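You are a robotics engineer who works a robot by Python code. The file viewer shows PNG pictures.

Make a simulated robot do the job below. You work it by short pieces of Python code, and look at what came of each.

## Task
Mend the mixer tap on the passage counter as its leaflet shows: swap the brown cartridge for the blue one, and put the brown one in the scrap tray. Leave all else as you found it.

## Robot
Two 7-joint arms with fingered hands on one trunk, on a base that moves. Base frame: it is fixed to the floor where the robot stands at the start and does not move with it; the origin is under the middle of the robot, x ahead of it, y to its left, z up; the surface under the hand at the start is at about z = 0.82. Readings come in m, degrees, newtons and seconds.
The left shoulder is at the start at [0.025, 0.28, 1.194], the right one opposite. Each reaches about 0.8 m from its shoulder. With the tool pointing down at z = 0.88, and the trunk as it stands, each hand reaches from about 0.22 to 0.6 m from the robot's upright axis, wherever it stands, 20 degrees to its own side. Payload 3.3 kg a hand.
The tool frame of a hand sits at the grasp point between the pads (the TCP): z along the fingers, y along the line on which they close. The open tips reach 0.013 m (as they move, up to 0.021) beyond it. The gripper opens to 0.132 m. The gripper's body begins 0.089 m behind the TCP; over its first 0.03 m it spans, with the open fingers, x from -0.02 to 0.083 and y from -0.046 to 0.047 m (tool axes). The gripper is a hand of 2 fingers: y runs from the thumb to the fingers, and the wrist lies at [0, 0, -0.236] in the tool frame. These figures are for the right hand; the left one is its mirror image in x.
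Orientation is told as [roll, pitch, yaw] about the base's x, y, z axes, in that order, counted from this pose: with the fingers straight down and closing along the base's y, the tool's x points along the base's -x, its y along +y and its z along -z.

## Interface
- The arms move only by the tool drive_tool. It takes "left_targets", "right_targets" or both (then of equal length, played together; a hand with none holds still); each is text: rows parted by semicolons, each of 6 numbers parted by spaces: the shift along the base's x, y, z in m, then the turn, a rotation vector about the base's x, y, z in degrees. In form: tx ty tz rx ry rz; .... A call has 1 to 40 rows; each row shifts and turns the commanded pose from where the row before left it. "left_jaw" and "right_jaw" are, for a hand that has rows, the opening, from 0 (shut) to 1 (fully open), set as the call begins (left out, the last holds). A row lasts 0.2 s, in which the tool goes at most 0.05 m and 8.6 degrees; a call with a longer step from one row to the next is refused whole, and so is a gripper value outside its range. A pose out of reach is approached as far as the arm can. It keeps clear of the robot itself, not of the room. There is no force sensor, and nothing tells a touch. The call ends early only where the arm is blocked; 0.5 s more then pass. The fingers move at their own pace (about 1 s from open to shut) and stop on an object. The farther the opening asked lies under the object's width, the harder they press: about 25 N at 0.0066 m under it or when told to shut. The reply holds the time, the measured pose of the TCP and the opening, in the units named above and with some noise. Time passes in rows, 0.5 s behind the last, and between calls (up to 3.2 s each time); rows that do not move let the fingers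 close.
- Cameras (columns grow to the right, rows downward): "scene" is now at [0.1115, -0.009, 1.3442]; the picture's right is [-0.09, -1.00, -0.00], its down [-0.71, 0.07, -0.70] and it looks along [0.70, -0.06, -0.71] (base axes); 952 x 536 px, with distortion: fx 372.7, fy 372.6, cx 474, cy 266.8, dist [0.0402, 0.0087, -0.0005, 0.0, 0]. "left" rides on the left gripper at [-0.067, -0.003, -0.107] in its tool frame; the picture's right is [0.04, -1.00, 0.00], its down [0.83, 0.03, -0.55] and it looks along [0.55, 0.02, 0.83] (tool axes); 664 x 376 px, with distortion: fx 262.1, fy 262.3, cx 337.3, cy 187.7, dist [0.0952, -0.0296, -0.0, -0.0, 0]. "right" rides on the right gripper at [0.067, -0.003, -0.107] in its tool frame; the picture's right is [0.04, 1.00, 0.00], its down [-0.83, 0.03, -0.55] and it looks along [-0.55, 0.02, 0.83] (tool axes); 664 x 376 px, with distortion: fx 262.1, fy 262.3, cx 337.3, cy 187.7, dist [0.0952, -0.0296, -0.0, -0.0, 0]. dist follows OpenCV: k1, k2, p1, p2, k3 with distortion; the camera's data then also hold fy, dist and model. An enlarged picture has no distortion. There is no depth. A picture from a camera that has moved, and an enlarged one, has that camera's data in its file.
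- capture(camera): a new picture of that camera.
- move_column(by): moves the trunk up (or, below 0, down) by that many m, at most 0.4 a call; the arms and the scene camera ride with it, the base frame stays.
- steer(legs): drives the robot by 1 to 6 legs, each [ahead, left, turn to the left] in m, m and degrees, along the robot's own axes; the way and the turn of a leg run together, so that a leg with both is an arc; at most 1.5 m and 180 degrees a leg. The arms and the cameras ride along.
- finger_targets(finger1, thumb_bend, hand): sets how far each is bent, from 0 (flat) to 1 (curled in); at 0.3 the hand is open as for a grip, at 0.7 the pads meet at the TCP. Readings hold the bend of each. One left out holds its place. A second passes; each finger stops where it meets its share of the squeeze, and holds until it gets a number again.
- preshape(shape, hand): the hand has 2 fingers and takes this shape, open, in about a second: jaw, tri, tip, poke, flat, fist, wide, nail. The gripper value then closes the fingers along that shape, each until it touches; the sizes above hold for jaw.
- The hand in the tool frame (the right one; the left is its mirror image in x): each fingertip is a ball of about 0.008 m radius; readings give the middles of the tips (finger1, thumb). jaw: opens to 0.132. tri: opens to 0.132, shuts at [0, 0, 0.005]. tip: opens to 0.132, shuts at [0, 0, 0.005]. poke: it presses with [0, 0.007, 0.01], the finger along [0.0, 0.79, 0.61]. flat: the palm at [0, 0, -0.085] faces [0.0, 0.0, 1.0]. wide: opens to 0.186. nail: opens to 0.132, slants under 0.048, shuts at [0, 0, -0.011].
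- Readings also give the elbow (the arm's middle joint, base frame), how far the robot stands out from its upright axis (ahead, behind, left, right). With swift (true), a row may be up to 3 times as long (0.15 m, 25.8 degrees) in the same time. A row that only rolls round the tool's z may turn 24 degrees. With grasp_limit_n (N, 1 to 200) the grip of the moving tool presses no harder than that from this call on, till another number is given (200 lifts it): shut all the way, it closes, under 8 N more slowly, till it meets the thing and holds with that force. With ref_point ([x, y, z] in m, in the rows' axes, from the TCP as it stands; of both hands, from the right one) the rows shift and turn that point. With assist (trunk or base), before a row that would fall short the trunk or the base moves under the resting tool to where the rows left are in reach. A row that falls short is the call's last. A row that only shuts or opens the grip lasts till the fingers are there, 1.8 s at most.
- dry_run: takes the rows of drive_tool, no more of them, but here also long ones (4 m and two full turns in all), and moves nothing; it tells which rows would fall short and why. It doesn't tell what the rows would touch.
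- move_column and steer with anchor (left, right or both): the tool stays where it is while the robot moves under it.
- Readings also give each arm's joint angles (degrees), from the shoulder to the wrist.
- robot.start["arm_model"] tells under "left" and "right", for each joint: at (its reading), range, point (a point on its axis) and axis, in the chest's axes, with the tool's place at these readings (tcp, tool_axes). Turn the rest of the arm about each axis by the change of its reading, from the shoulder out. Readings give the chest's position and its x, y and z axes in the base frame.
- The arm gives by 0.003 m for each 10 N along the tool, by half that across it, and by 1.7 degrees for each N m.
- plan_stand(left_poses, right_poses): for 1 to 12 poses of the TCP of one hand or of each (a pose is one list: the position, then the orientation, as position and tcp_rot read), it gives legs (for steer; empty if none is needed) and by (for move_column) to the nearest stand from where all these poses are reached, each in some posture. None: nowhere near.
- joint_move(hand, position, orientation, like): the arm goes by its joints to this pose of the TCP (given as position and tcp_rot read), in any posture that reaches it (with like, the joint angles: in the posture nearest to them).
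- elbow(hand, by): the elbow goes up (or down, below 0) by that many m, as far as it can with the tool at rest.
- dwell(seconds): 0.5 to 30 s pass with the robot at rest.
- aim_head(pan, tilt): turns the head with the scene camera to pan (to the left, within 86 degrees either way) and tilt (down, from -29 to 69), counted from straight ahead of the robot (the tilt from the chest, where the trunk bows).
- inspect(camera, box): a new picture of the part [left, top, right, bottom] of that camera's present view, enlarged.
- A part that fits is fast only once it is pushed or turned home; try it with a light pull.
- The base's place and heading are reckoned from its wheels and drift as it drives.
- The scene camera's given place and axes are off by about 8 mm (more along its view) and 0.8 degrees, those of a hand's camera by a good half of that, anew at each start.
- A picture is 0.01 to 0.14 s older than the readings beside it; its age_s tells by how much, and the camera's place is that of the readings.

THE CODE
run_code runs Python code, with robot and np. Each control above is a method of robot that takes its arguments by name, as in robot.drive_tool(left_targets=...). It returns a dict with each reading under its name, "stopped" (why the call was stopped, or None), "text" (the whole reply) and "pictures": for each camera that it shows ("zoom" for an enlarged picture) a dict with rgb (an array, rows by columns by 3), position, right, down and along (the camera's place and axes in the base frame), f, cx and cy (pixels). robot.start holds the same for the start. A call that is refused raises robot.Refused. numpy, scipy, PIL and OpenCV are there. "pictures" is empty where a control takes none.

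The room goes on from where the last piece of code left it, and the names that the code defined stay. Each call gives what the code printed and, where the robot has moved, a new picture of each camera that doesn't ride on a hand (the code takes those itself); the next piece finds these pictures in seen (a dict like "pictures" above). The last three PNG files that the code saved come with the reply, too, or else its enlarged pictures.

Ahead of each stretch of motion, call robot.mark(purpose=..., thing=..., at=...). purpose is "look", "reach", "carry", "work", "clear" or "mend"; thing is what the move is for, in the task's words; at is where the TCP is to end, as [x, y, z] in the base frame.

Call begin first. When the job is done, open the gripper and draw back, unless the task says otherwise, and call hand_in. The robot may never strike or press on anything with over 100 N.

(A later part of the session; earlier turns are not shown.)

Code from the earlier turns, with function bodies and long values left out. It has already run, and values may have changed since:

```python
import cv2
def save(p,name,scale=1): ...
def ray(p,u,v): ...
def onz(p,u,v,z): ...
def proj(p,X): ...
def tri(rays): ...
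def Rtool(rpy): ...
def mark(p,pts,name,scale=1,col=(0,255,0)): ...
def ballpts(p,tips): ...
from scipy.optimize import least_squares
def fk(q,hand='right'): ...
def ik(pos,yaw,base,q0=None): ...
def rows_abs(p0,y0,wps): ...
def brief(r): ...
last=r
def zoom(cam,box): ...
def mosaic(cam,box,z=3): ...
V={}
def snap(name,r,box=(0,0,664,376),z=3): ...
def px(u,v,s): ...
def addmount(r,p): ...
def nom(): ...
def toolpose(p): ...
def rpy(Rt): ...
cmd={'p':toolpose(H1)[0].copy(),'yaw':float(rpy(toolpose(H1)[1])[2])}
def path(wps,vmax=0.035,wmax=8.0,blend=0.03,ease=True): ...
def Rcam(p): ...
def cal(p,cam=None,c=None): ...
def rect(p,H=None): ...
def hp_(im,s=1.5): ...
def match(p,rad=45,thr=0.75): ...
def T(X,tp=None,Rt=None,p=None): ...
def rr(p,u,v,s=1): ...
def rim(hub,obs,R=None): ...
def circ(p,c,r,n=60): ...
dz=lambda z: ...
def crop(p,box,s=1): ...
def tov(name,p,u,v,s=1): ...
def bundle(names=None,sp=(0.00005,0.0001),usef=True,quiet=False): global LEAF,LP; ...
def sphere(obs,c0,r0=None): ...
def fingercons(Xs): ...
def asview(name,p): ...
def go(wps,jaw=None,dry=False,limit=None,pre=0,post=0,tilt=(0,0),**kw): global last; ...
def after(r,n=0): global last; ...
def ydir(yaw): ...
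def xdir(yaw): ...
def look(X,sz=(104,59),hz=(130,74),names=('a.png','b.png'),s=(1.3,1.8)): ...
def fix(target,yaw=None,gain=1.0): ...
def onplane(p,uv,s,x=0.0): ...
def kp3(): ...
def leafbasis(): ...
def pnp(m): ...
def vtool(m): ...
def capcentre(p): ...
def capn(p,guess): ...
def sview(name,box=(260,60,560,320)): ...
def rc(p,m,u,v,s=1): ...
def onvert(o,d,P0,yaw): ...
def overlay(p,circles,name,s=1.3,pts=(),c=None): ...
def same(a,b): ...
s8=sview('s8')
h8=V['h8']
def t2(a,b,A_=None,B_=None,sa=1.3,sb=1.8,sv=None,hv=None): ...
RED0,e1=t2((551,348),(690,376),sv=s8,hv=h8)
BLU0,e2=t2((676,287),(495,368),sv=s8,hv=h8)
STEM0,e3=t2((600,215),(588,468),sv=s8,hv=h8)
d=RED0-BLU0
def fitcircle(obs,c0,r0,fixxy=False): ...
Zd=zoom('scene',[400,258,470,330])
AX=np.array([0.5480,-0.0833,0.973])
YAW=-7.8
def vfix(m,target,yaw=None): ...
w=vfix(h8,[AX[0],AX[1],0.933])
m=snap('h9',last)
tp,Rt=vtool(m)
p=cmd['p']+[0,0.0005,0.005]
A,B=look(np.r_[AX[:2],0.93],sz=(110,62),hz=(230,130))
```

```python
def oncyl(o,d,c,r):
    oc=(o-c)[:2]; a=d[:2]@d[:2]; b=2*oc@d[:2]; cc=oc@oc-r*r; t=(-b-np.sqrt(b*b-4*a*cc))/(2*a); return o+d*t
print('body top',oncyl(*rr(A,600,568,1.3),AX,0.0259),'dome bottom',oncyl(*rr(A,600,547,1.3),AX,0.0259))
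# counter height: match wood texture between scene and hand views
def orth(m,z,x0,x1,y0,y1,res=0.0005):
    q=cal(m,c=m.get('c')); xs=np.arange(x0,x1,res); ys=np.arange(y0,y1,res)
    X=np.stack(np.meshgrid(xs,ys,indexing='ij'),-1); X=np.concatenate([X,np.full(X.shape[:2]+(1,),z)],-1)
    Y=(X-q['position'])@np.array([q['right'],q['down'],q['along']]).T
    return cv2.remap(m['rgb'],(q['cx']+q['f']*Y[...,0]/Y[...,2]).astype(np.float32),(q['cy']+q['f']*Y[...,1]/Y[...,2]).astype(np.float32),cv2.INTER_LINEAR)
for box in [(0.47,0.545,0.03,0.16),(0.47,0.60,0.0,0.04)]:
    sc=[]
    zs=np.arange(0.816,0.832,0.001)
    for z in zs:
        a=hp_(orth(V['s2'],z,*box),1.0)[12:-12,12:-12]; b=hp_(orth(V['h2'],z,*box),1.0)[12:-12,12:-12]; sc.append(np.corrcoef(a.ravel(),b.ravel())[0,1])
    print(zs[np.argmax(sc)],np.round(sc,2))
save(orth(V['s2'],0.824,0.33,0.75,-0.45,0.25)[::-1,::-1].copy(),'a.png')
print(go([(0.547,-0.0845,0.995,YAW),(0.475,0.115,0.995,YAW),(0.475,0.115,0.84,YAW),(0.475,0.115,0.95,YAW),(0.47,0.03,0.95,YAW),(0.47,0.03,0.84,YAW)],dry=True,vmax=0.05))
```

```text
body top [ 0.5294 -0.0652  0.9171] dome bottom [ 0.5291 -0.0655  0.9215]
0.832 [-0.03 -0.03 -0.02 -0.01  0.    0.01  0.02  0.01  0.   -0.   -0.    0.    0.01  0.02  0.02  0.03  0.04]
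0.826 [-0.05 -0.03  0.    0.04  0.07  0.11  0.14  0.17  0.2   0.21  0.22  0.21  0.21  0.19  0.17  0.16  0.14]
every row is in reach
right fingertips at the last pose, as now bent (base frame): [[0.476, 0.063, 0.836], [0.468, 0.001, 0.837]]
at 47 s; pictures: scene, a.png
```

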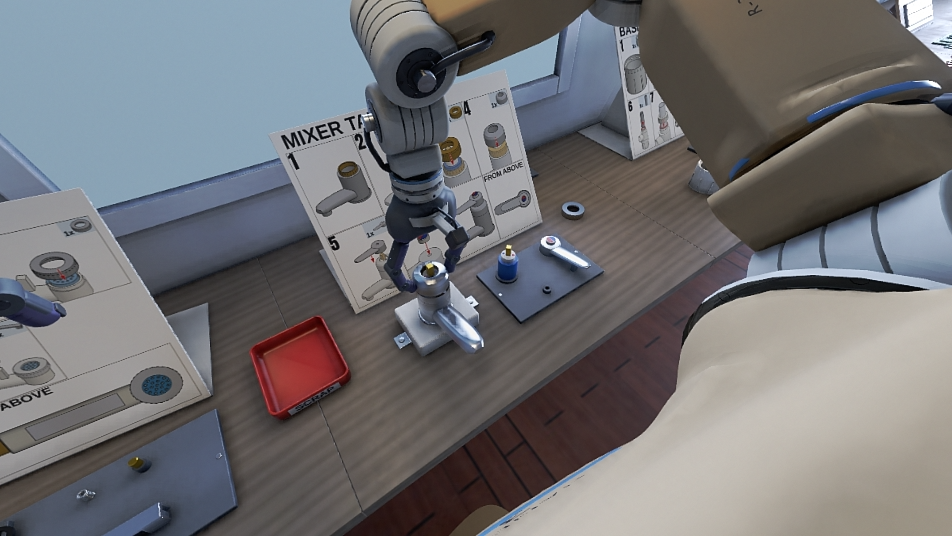

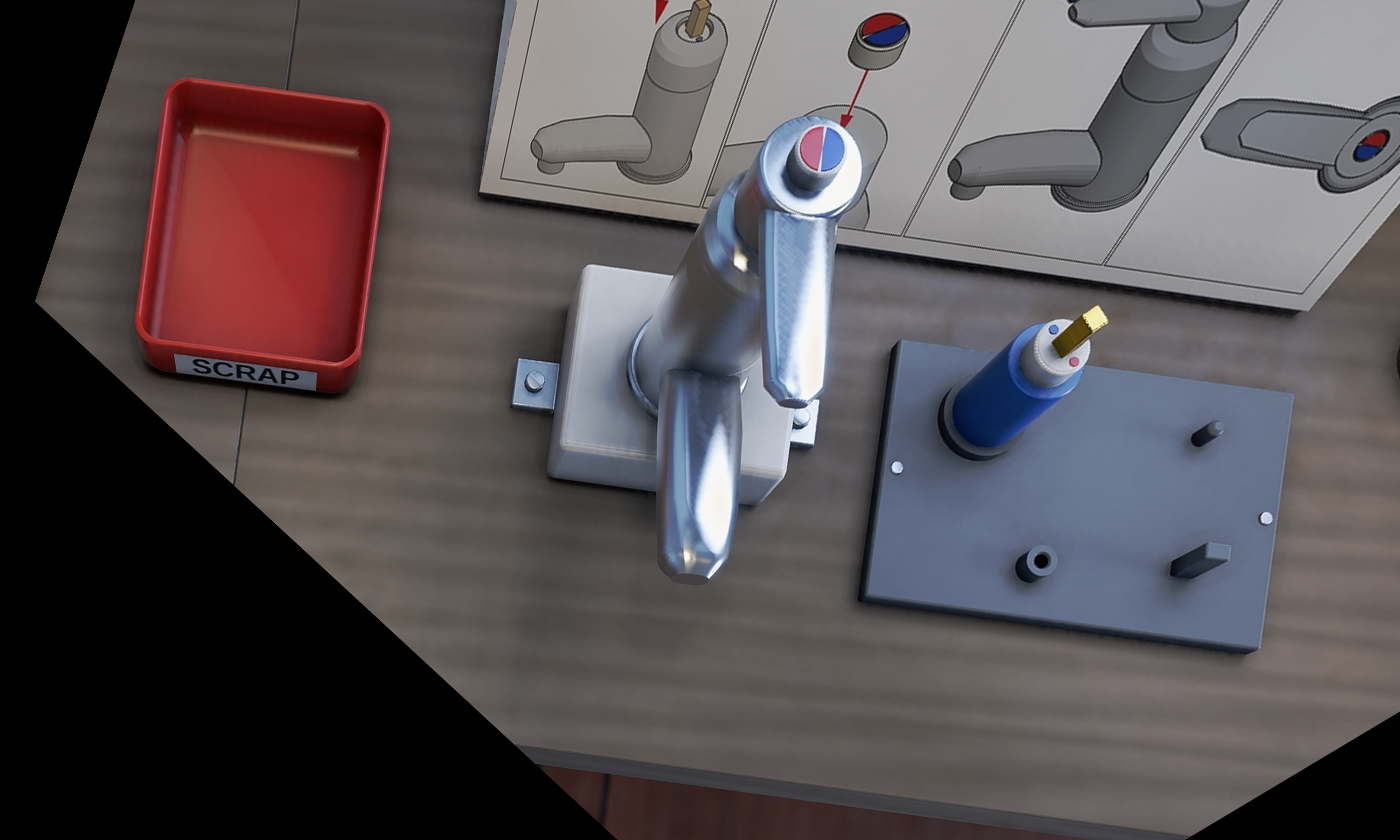

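```python
robot.mark(purpose='carry',thing='dome of the mixer tap',at=[0.482,0.115,0.8425])
p=cmd['p'].copy(); y=cmd['yaw']
r=go([(p[0],p[1],0.965,y)],vmax=0.009,ease=False) if False else None
D1=[(p[0],p[1],0.998,y),(0.52,-0.01,0.998,y),(0.481,0.114,0.92,y),(0.481,0.114,0.856,y)]
def go2(segs,**kw):
    """several stretches with their own speeds in one call"""
    global last
    keep=(cmd['p'].copy(),cmd['yaw']); Ds=[]
    for wps,o in segs:
        D,end=path(wps,**o); Ds.append(D); cmd['p']=end[:3].copy(); cmd['yaw']=float(end[3])
    D=np.concatenate(Ds); n=len(D); tilt=kw.get('tilt',(0,0))
    D=np.c_[D[:,:3],np.full(n,tilt[0]/n),np.full(n,tilt[1]/n),D[:,3]]
    D=np.r_[np.zeros((kw.get('pre',0),6)),D,np.zeros((kw.get('post',0),6))]
    a={'right_targets':'; '.join('%.6f %.6f %.6f %.4f %.4f %.4f'%tuple(d) for d in D)}
    if kw.get('dry'):
        cmd['p'],cmd['yaw']=keep; return robot.dry_run(**a)['text']
    if kw.get('jaw') is not None: a['right_jaw']=float(kw['jaw'])
    if kw.get('limit') is not None: a['grasp_limit_n']=kw['limit']
    try: r=robot.drive_tool(**a)
    except Exception:
        cmd['p'],cmd['yaw']=keep; raise
    return after(r,len(D))
r=go2([([(p[0],p[1],0.962,y)],dict(vmax=0.008,ease=False)),(D1,dict(vmax=0.035,blend=0.012))],post=1)
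m=snap('h10',last); pnp(m); tp,Rt=vtool(m); print(tp,rpy(Rt))
A,B=look(np.array([0.482,0.115,0.845]),sz=(140,79),hz=(260,147))
Zn=zoom('scene',[395,252,470,312]); Zn['cam']='scene'; save(Zn,'c.png',1.4)
```

```text
t 50.5 rows 15 stopped None | cmd [ 0.481  0.114  0.856 -7.6  ] | tool [0.4837 0.1152 0.8578] [ 0.07 -0.09 -7.33] err mm [2.7 1.2 1.8] | w 0.0475 [0.56, 0.56] [[0.0002, 0.0322, 0.0052], [0.0007, -0.0298, 0.0043]] | q [106.2, -4.8, -115.6, 98.9, -61.4, 10.2, 110.2]
Traceback (most recent call last):
  File "code49", line 24, in <module>
    m=snap('h10',last); pnp(m); tp,Rt=vtool(m); print(tp,rpy(Rt))
                        ~~~^^^
  File "code37", line 14, in pnp
    s=least_squares(f,CAL[m['cam']],x_scale=0.001,loss='soft_l1'); m['c']=s.x
  File "code37", line 12, in f
    q=cal(m,c=c); Y=(KP3[ids]-q['position'])@np.array([q['right'],q['down'],q['along']]).T
                     ~~~^^^^^
IndexError: arrays used as indices must be of integer (or boolean) type
at 51 s; pictures: scene, 398_zoom.png, 399_zoom.png, 400_zoom.png
```

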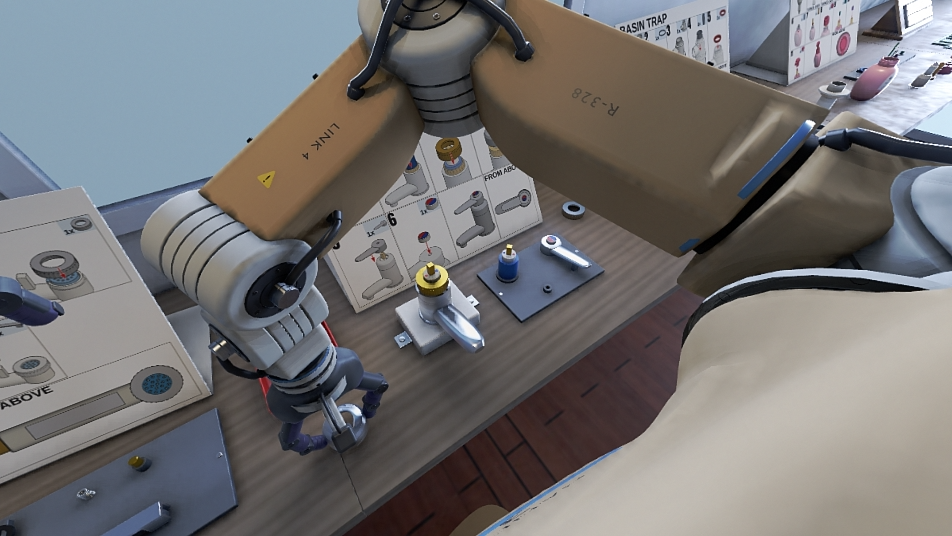

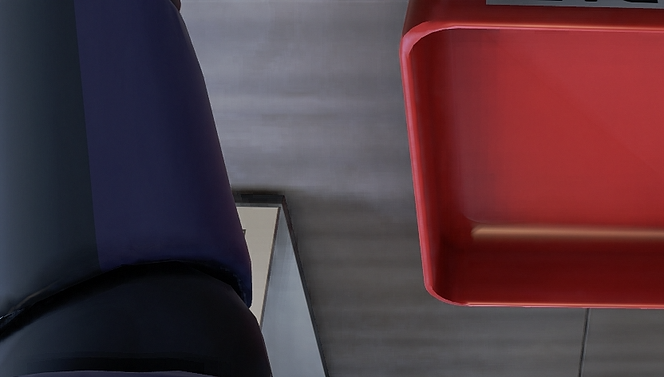

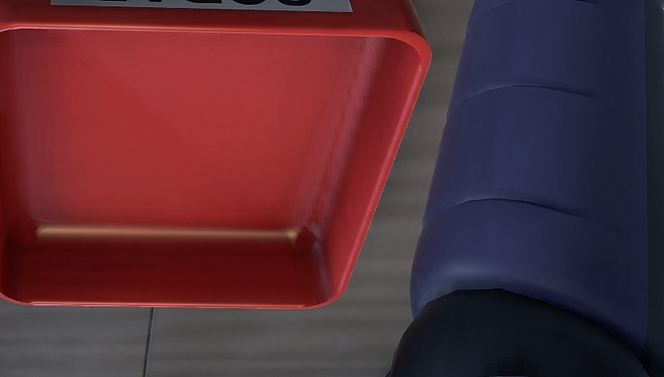

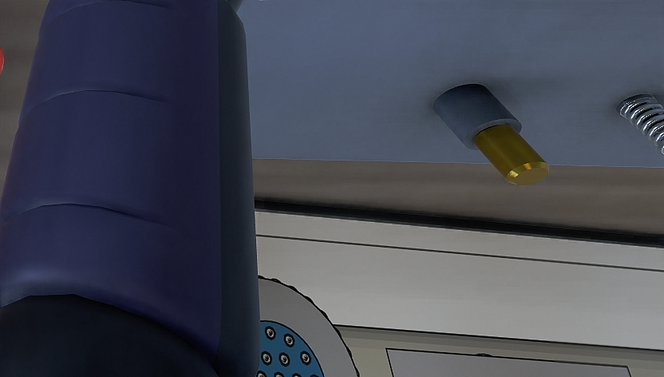

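```python
del V['h10']
p=cmd['p'].copy(); y=cmd['yaw']
r=go([(p[0],p[1],0.8405,y)],vmax=0.005,post=1)
A,B=look(np.array([0.482,0.115,0.84]),sz=(140,79),hz=(260,147))
Zn=zoom('scene',[395,252,470,312]); Zn['cam']='scene'; save(Zn,'c.png',1.4)
```

```text
t 51.9 rows 6 stopped None | cmd [ 0.481   0.114   0.8405 -7.6   ] | tool [0.484  0.1134 0.8408] [ 0.01 -0.02 -7.28] err mm [ 3.  -0.6  0.3] | w 0.0475 [0.56, 0.56] [[0.0002, 0.0322, 0.0052], [0.0007, -0.0298, 0.0043]] | q [103.9, -5.3, -117.0, 97.6, -60.6, 8.4, 109.3]
at 52 s; pictures: scene, a.png, b.png, c.png
```

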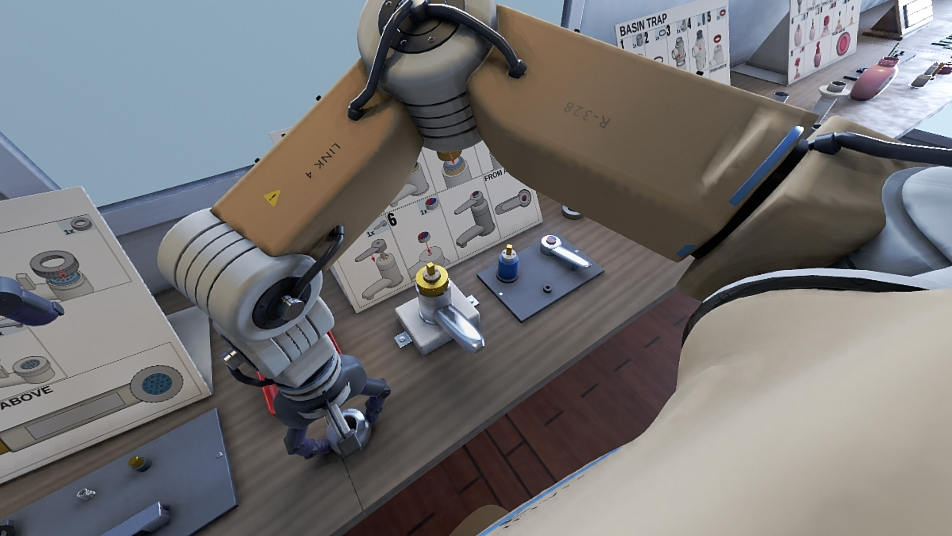

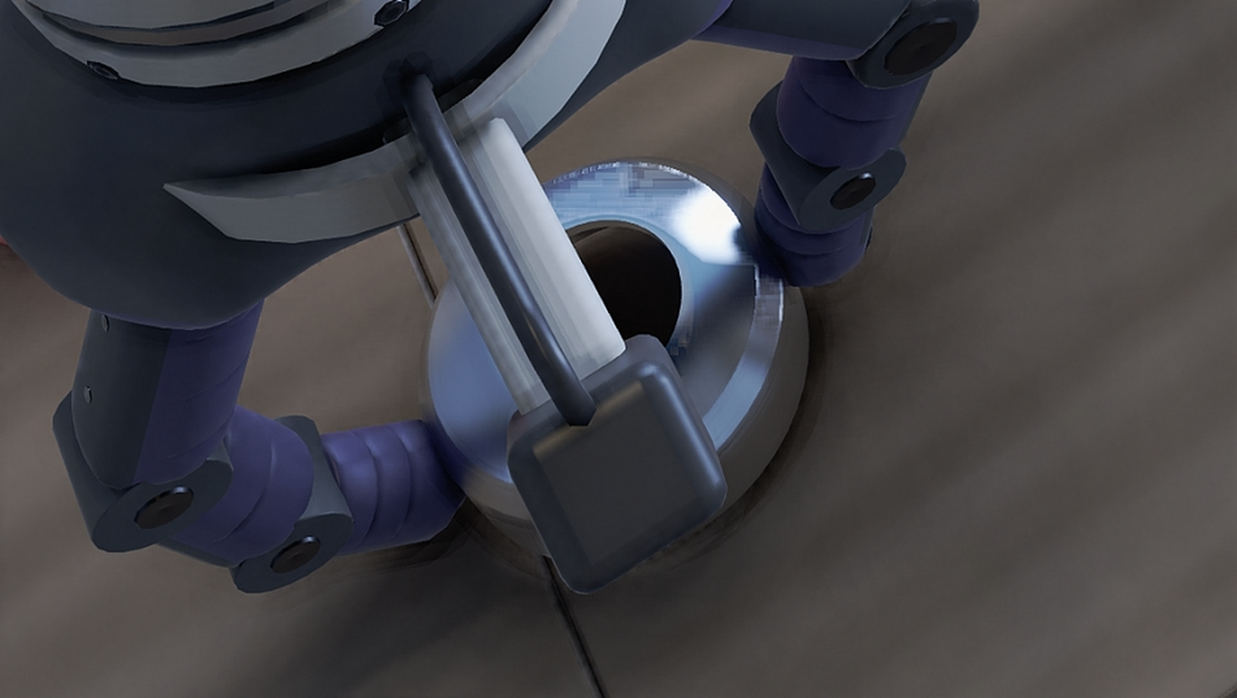

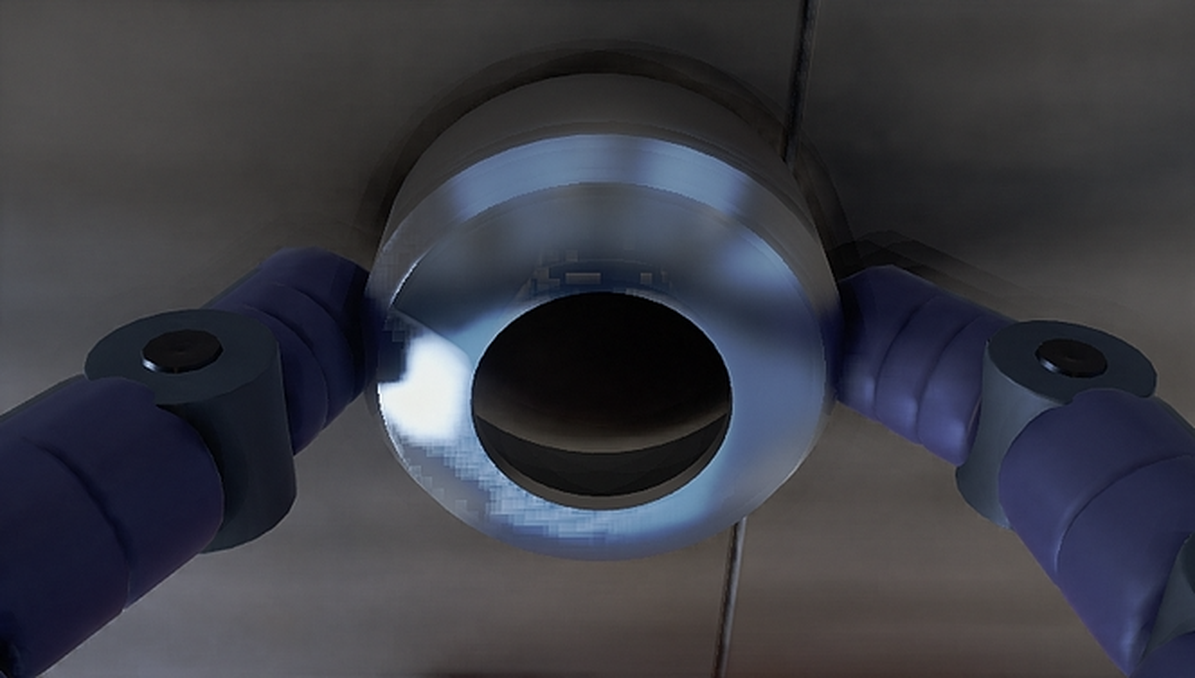

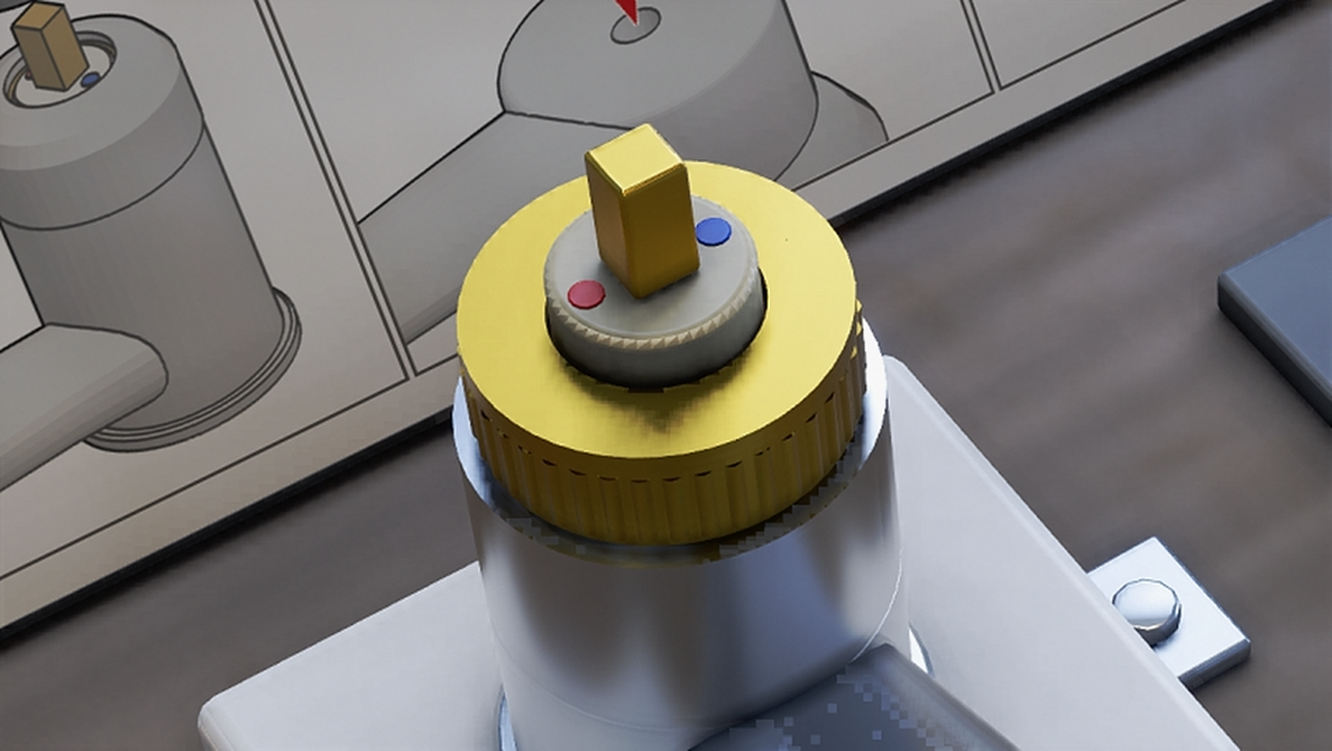

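```python
B_domepark=B; DOMEPARK=cmd['p'].copy(); DOMEYAW=cmd['yaw']
p=cmd['p'].copy(); y=cmd['yaw']
robot.mark(purpose='clear',thing='dome of the mixer tap',at=[0.482,0.115,0.88])
r=go([(p[0],p[1],p[2]+0.0005,y)],jaw=0.53,post=1)
robot.mark(purpose='reach',thing='brass nut of the mixer tap',at=[AX[0],AX[1],0.932])
segs=[([(p[0],p[1],0.90,y),(0.505,0.04,0.995,-35),(0.5468,-0.0843,0.995,-80),(0.5468,-0.0843,0.965,-88)],dict(vmax=0.035,blend=0.03))]
print(go2(segs,dry=True))
r=go2(segs,post=2)
m=snap('h10',last); save(m,'c.png',0.7)
A,B=look(np.r_[AX[:2],0.935],sz=(100,57),hz=(170,96))
pnp(m); tp,Rt=vtool(m); print(tp,rpy(Rt)); s10=sview('s10')
```

```text
t 53.1 rows 2 stopped None | cmd [ 0.481  0.114  0.841 -7.6  ] | tool [0.484  0.1132 0.8409] [ 0.01 -0.04 -7.3 ] err mm [ 3.  -0.8 -0.1] | w 0.0693 [0.49, 0.49] [[-0.0002, 0.0427, 0.005], [0.0004, -0.0433, 0.0037]] | q [103.9, -5.3, -117.0, 97.6, -60.6, 8.4, 109.3]
every row is in reach
right fingertips at the last pose, as now bent (base frame): [[0.592, -0.082, 0.961], [0.506, -0.085, 0.961]]
t 57.0 rows 15 stopped None | cmd [  0.5468  -0.0843   0.965  -88.    ] | tool [ 0.5469 -0.0837  0.9651] [  0.25   0.02 -87.84] err mm [0.1 0.6 0.1] | w 0.0693 [0.49, 0.49] [[-0.0002, 0.0427, 0.005], [0.0004, -0.0433, 0.0037]] | q [122.7, 29.1, -119.1, 105.6, -70.4, 22.1, 161.1]
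matches 61 rms px 0.12
pnp right n 61 rms 0.142 d mm [ 1.67  0.58 -1.03] deg [ 0.013 -0.256 -0.053]
[ 0.5479 -0.0835  0.9663] [  0.0094   0.0277 -87.9388]
matches 123 rms px 0.07
pnp scene n 123 rms 0.06999999999999999 d mm [ 0.14 -0.02 -0.02] deg [-0.007 -0.002 -0.001]
at 57 s; pictures: scene, c.png, a.png, b.png
```

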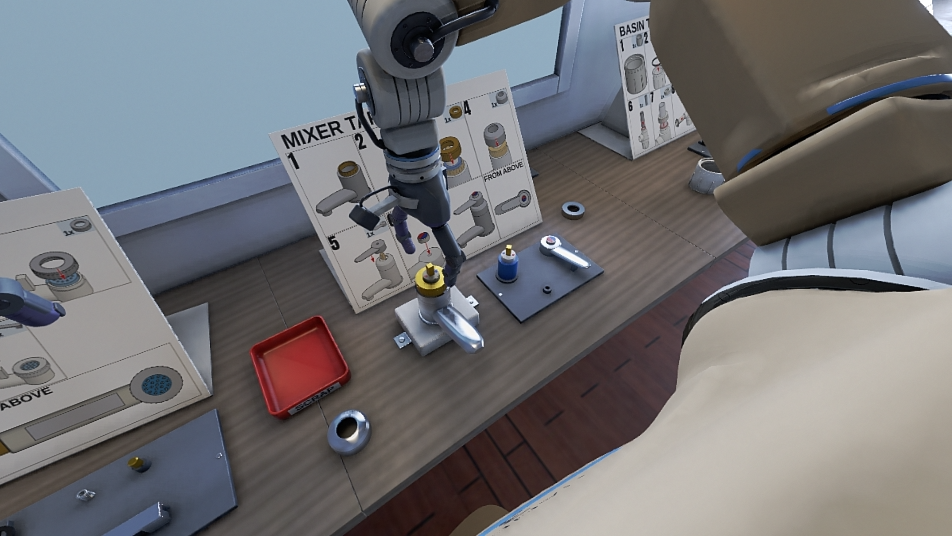

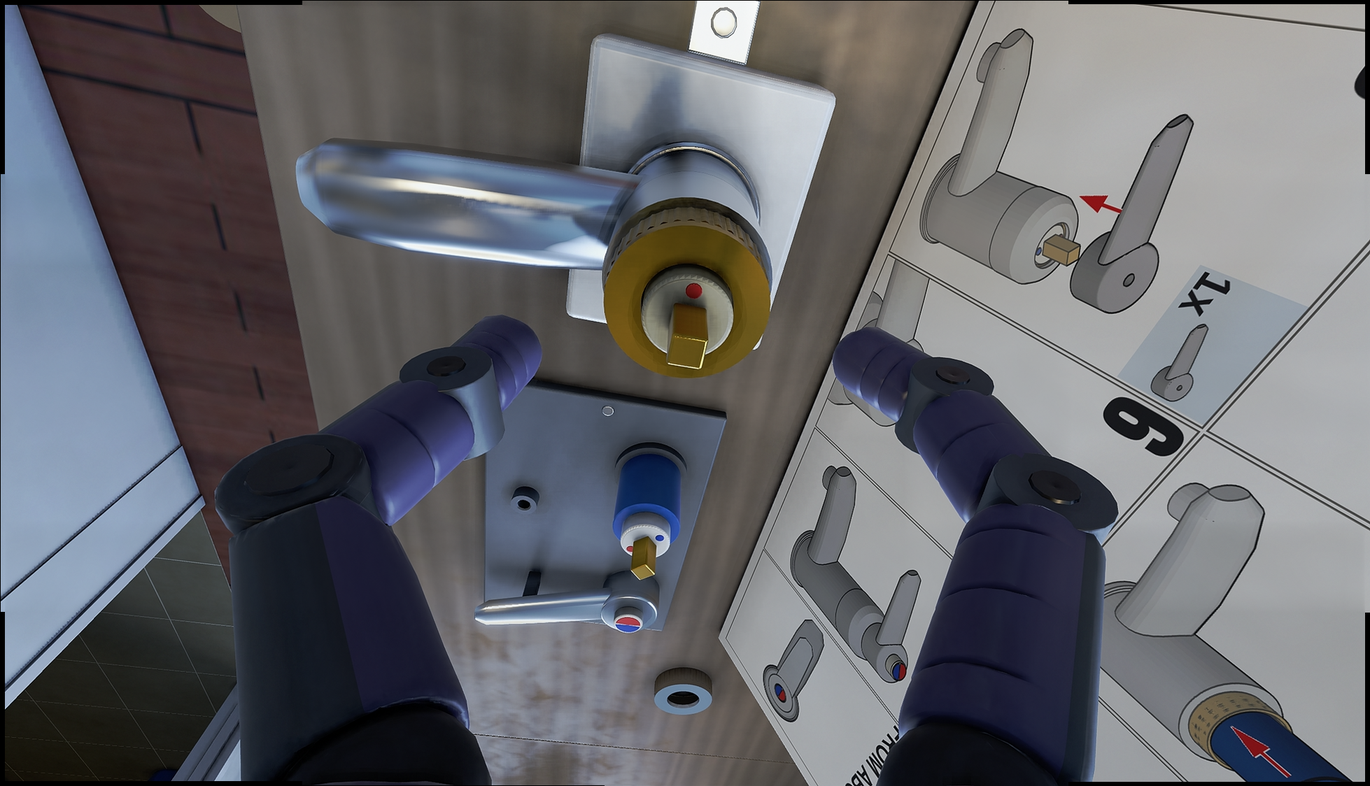

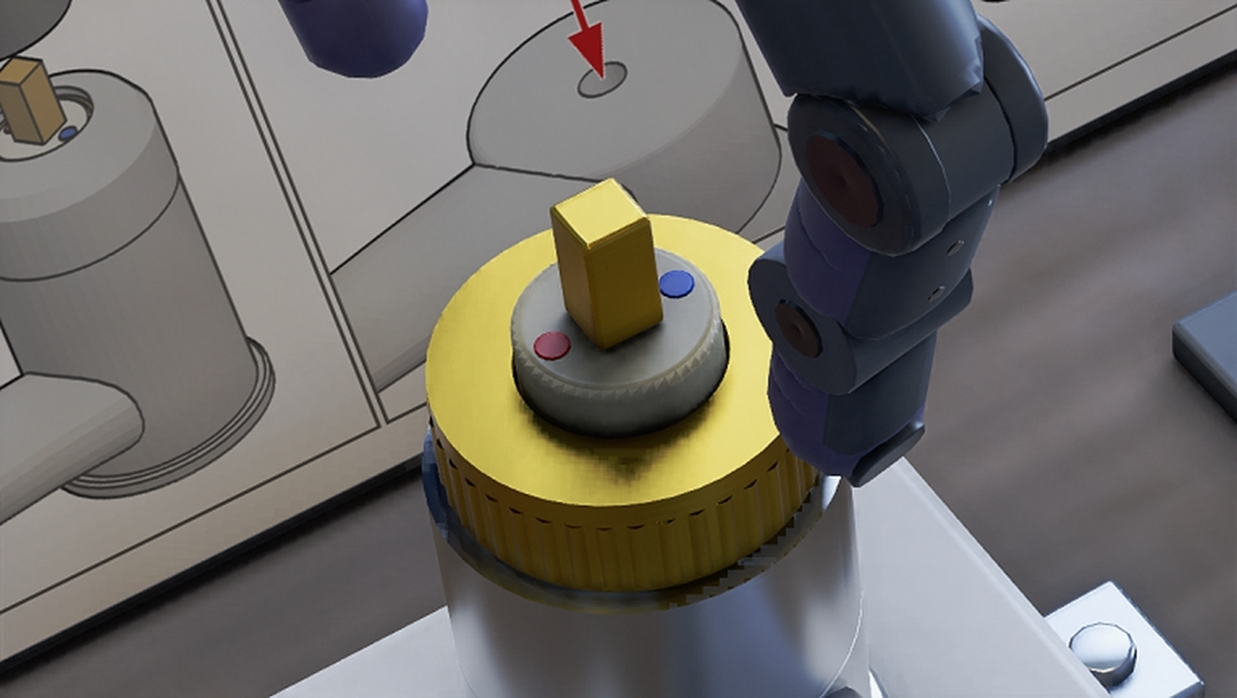

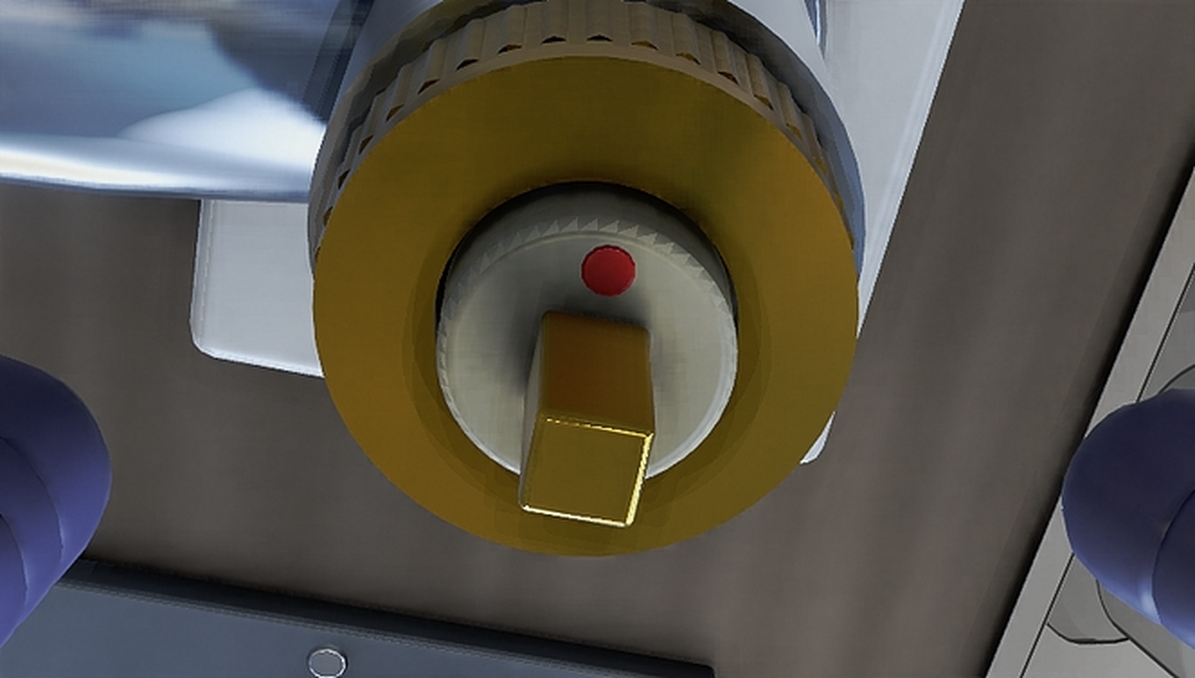

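```python
h10=V['h10']
print(t2((551,345),(608,270),sv=s10,hv=h10),RED0); print(t2((600,212),(587,471),sv=s10,hv=h10),STEM0)
NUT0,e=fitcircle([(A,s10,1.3,[(426,370),(440,430),(510,484),(610,505),(710,487),(765,450),(450,300),(520,238),(680,217)]),(B,h10,1.8,[(314,300),(345,185),(440,92),(590,56),(720,83),(815,170),(858,310),(830,420),(720,525),(590,556),(440,515),(345,415)])],np.r_[AX[:2],0.934],0.0235); print(NUT0,e)
print('nut bottom',oncyl(*rc(A,s10,625,591,1.3),AX,0.0238),'body top',oncyl(*rc(A,s10,625,611,1.3),AX,0.0259))
print('hole',fitcircle([(A,s10,1.3,[(514,375),(545,420),(615,437),(690,415),(728,360)]),(B,h10,1.8,[(436,320),(470,230),(590,181),(700,225),(738,310)])],np.r_[AX[:2],0.934],0.013))
Zn0=zoom('scene',[410,258,456,304]); Zn0['cam']='scene'; Zn0['c']=s10['c']; save(Zn0,'a.png')
```

```text
(array([ 0.5494, -0.0748,  0.941 ]), [0.0001, 0.0001]) [ 0.5493 -0.0749  0.9412]
(array([ 0.5484, -0.0835,  0.9581]), [0.0001, 0.0001]) [ 0.5479 -0.0833  0.9589]
[ 0.5483 -0.0833  0.9334  0.0232] [-0.19  0.01 -0.55 -0.22  0.5   0.24 -0.02  0.54  0.05 -0.02  0.15  0.16 -0.04  0.33 -0.05 -0.19 -0.07 -0.06 -0.09 -0.18 -0.3 ]
nut bottom [ 0.5299 -0.0678  0.9187] body top [ 0.5283 -0.0665  0.9176]
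hole (array([ 0.5483, -0.0834,  0.9334,  0.0129]), array([-0.18, -0.06, -0.18,  0.1 , -0.02, -0.05,  0.13,  0.09,  0.2 , -0.04]))
at 57 s; pictures: a.png
```

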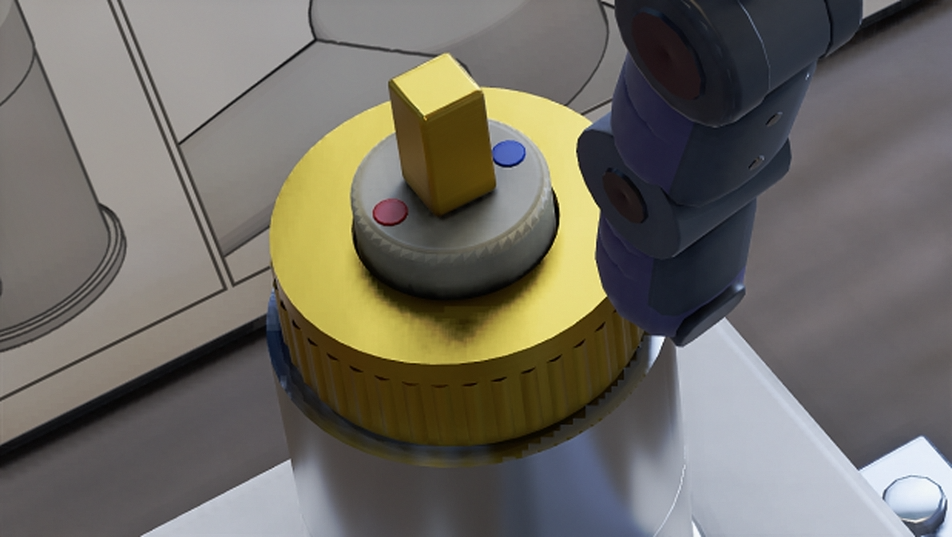

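```python
AX=np.array([0.5481,-0.0833,0.973])
w=vfix(h10,[AX[0],AX[1],0.9328])
r=go([w],vmax=0.012,jaw=0.48,post=1)
r=go([w],jaw=0.0,limit=25,post=4)
NUTCMD=cmd['p'].copy()
m=snap('h11',last); pnp(m); tp,Rt=vtool(m); print(tp,rpy(Rt))
A,B=look(np.r_[AX[:2],0.93],sz=(100,57),hz=(200,113))
```

```text
t 58.0 rows 5 stopped None | cmd [  0.547   -0.0841   0.9315 -88.    ] | tool [ 0.5482 -0.0834  0.9318] [  0.29  -0.12 -87.86] err mm [1.3 0.7 0.3] | w 0.0625 [0.51, 0.51] [[0.0, 0.0391, 0.005], [0.0001, -0.0393, 0.0038]] | q [118.0, 29.2, -120.0, 105.6, -68.2, 17.4, 161.5]
t 60.2 rows 5 stopped None | cmd [  0.547   -0.0841   0.9315 -88.    ] | tool [ 0.548  -0.0833  0.932 ] [  0.38  -0.07 -87.82] err mm [1.1 0.8 0.4] | w 0.0404 [0.58, 0.58] [[0.0001, 0.0282, 0.0049], [0.0, -0.0281, 0.0039]] | q [118.0, 29.2, -119.9, 105.8, -68.2, 17.3, 161.5]
matches 44 rms px 0.15
pnp right n 44 rms 0.17 d mm [ 0.09  1.05 -0.55] deg [ 0.127 -0.337 -0.147]
[ 0.5474 -0.0837  0.9329] [  0.009    0.0418 -87.8816]
at 60 s; pictures: scene, a.png, b.png
```

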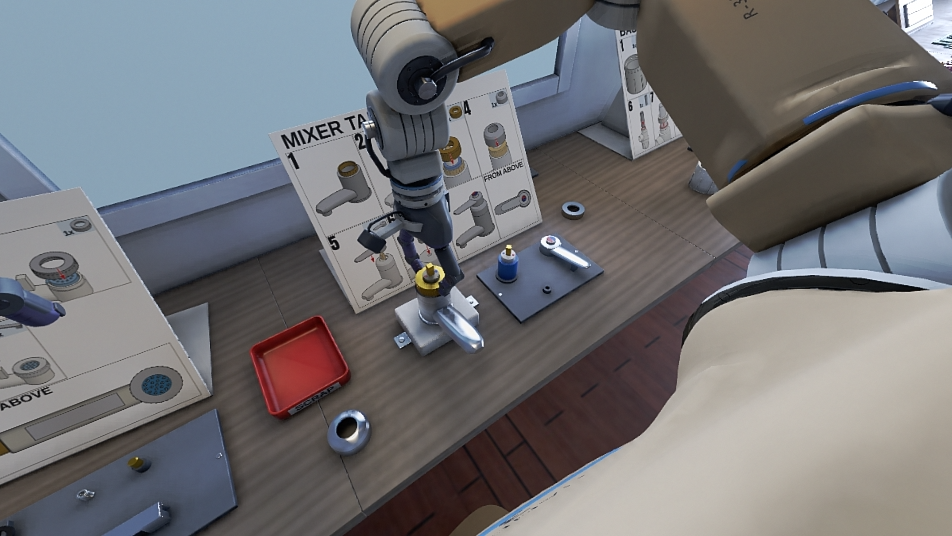

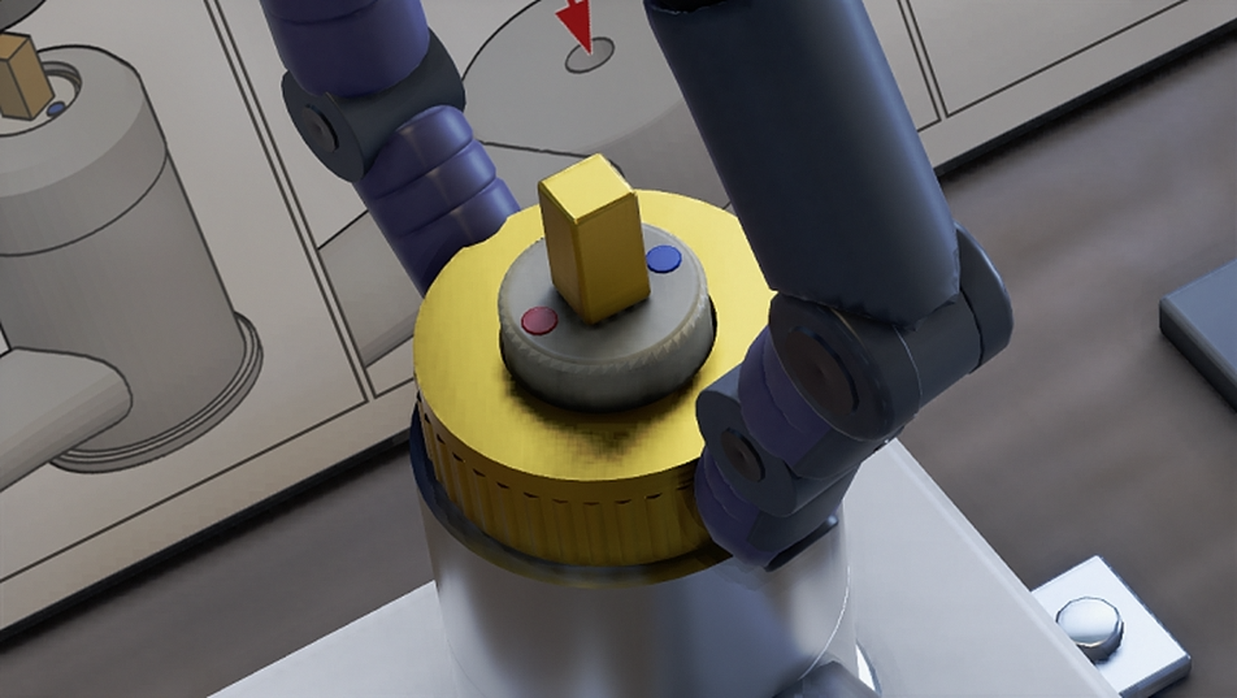

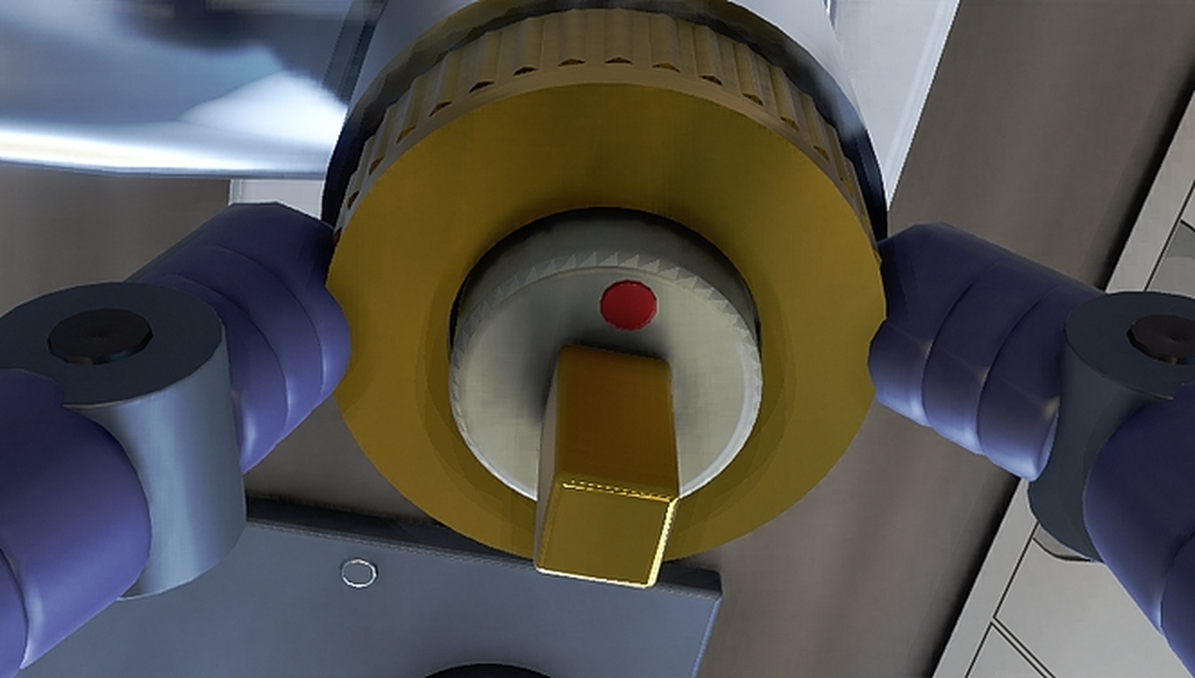

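```python
B_nut0=B
robot.mark(purpose='work',thing='brass nut of the mixer tap',at=[AX[0],AX[1],0.934])
p=cmd['p'].copy()
r=go([(p[0],p[1],p[2]+0.0005,-8)],wmax=8.5,post=1)
m=snap('h12',last); pnp(m); tp,Rt=vtool(m); print(tp,rpy(Rt)); s12=sview('s12')
A,B=look(np.r_[AX[:2],0.93],sz=(100,57),hz=(200,113))
```

```text
t 62.8 rows 12 stopped None | cmd [ 0.547  -0.0841  0.932  -8.    ] | tool [ 0.5486 -0.0836  0.9324] [ 0.26  0.14 -7.97] err mm [1.6 0.5 0.4] | w 0.0404 [0.58, 0.58] [[0.0001, 0.0282, 0.0049], [0.0, -0.0281, 0.0039]] | q [121.1, 27.9, -125.3, 106.2, -63.0, 19.3, 82.6]
matches 48 rms px 0.2
pnp right n 48 rms 0.22599999999999998 d mm [ 0.2   0.36 -0.8 ] deg [-0.024 -0.25   0.39 ]
[ 0.5484 -0.0839  0.9333] [ 0.2641  0.1171 -8.4367]
matches 116 rms px 0.07
pnp scene n 116 rms 0.064 d mm [ 0.13  0.02 -0.04] deg [-0.003 -0.002 -0.001]
at 63 s; pictures: scene, a.png, b.png
```

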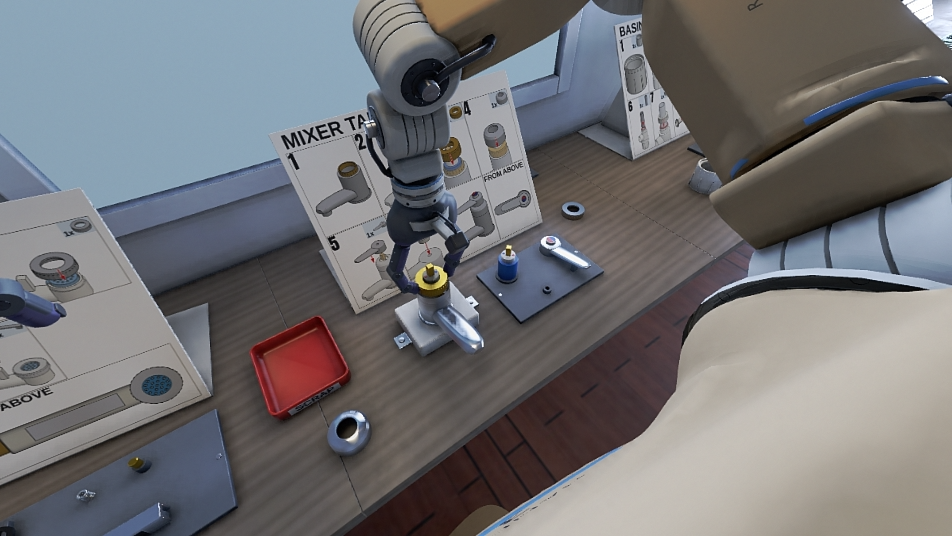

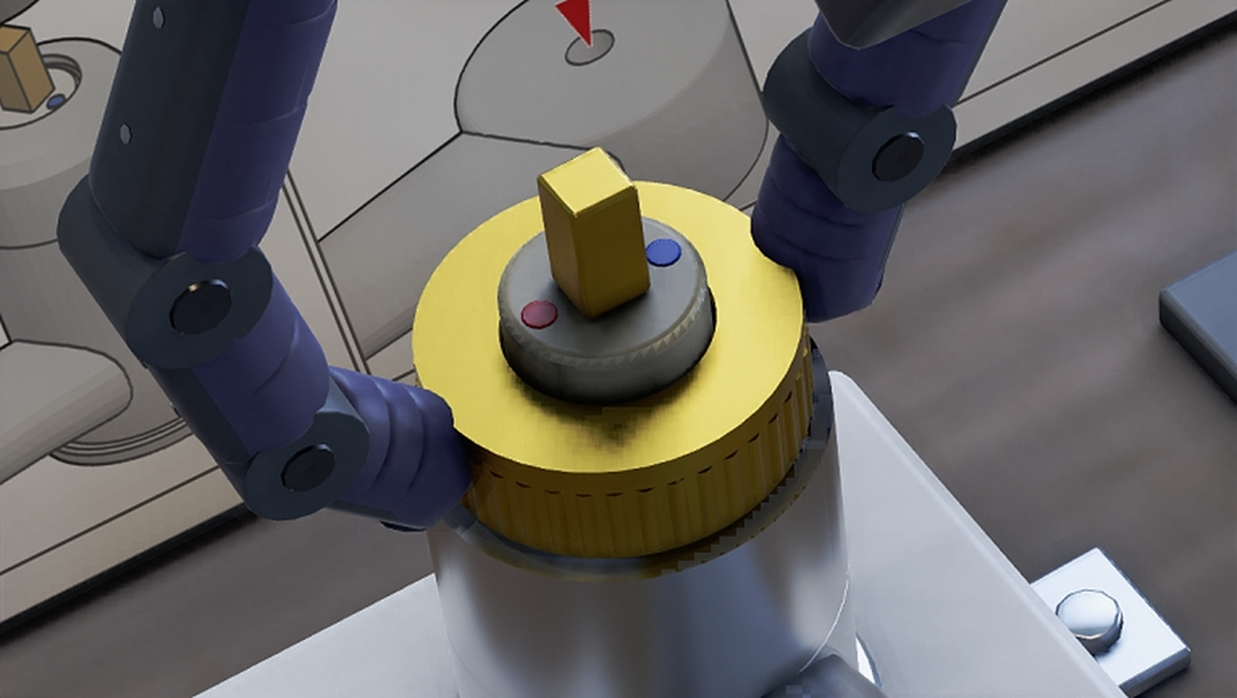

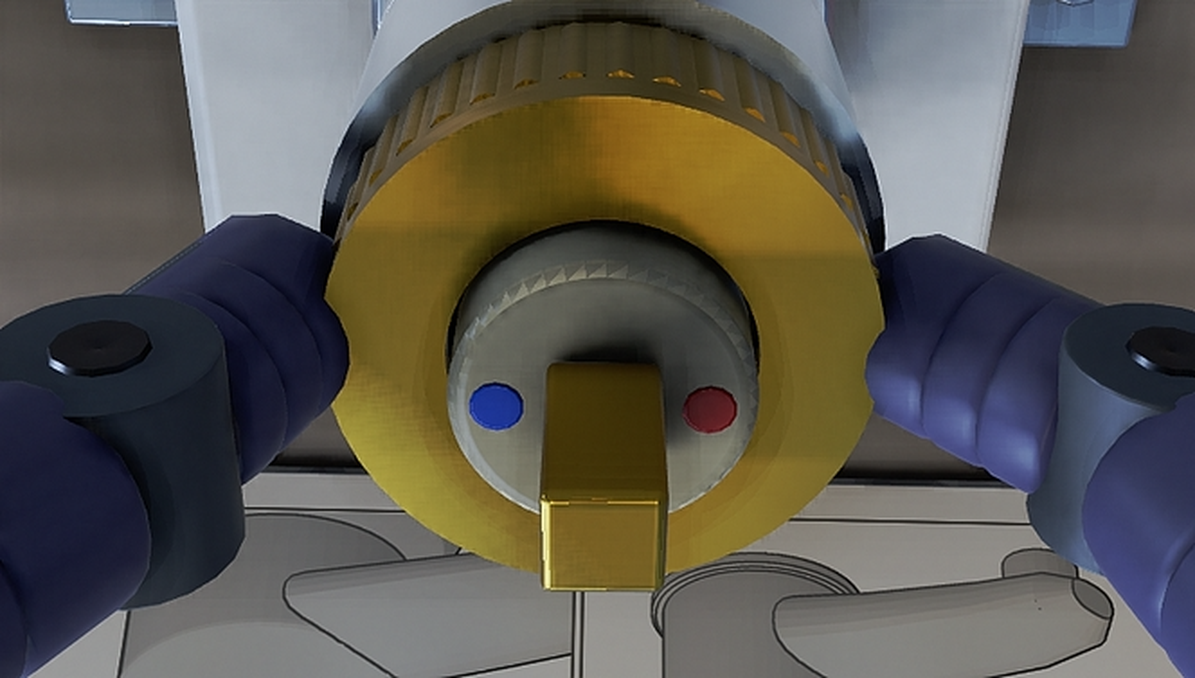

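```python
def nutz(show=None):
    S=robot.capture(camera='scene')['pictures']['scene']; u,v=proj(cal(S,'scene'),np.r_[AX[:2],0.932])
    Z=zoom('scene',[u-35,v-20,u+35,v+20]); Z['cam']='scene'
    if show: save(Z,show,1.2)
    return nutz_(Z),Z
def nutz_(Z,c=None):
    q=cal(Z,c=c); g=Z['rgb'].astype(np.float32); out=[]
    # reference: the red dot
    gs=proj(q,RED0); R_,G_,B_=g[...,0],g[...,1],g[...,2]; mk=((R_>1.5*G_)&(R_>1.3*B_)&(B_>0.7*G_)&(R_>70)).astype(np.uint8)
    n,lab,stt,cen=cv2.connectedComponentsWithStats(mk); d=np.linalg.norm(cen-gs,axis=1)+1e3*(stt[:,4]<120)+1e3*(np.arange(n)==0); i=np.argmin(d)
    sh=cen[i]-gs if d[i]<12 else np.zeros(2)
    zs=np.arange(0.931,0.945,0.00005)
    for az in np.radians(np.arange(110,175,8)):
        P=np.array([proj(q,np.r_[AX[0]+0.0232*np.cos(az),AX[1]+0.0232*np.sin(az),z])+sh for z in zs]).astype(np.float32)
        pr=cv2.remap(cv2.GaussianBlur(G_,(0,0),1),P[None,:,0],P[None,:,1],cv2.INTER_LINEAR)[0]; gr=np.gradient(pr); k=np.argmax(gr); out.append(zs[k])
    return np.round(np.array(out)*1000,2),np.round(sh,1),d[i]<12
print(nutz_(Zn0)); print(nutz()[0])
def roll(dyaw,dz=0.0,step=20,jaw=None,post=1,pre=0,limit=None):
    n=int(np.ceil(abs(dyaw)/step))+1; w=np.ones(n); w[0]=w[-1]=0.5; w/=w.sum()
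    for withz in (True,False):
        rows=['0 0 0 0 0 0']*pre+([] if withz else ['0 0 %.6f 0 0 0'%dz])+['0 0 %.6f 0 0 %.4f'%(dz*k*withz,dyaw*k) for k in w]+['0 0 0 0 0 0']*post
        a={'right_targets':'; '.join(rows)}
        if jaw is not None: a['right_jaw']=jaw
        if limit is not None: a['grasp_limit_n']=limit
        try: r=robot.drive_tool(**a); break
        except robot.Refused as e:
            print('refused',e)
            if not withz: raise
    cmd['p']=cmd['p']+[0,0,dz]; cmd['yaw']+=dyaw
    return after(r,len(rows))
print(last['text'].split('right joints allow')[1][:60])
r=roll(243,dz=0.0012,step=18)
z,Z=nutz('a.png'); print(z)
B=zoom('right',[237,110,437,223]); B['cam']='right'; save(B,'b.png',1.8)
```

```text
(array([933.8 , 933.8 , 933.85, 933.85, 933.85, 933.75, 933.75, 933.75, 933.75]), array([-1.2, -0.6]), np.True_)
(array([934.45, 934.4 , 934.25, 934.15, 934.  , 934.  , 933.95, 933.8 , 933.7 ]), array([-5.3, -0.3]), np.True_)
 a turn about the tool's z of: [90.0, -260.0]
trunk travel l
t 66.1 rows 16 stopped None | cmd [  0.547   -0.0841   0.9332 235.    ] | tool [ 0.5484 -0.0818  0.9326] [   0.04   -0.15 -124.78] err mm [ 1.4  2.3 -0.6] | w 0.0407 [0.58, 0.58] [[0.0001, 0.0282, 0.0049], [0.0, -0.0281, 0.0039]] | q [123.4, 26.1, -128.6, 106.4, -60.1, 20.6, -159.3]
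(array([933.  , 944.9 , 942.  , 942.9 , 942.85, 937.85, 942.85, 935.05, 935.1 ]), array([0., 0.]), np.False_)
at 66 s; pictures: scene, a.png, b.png
```

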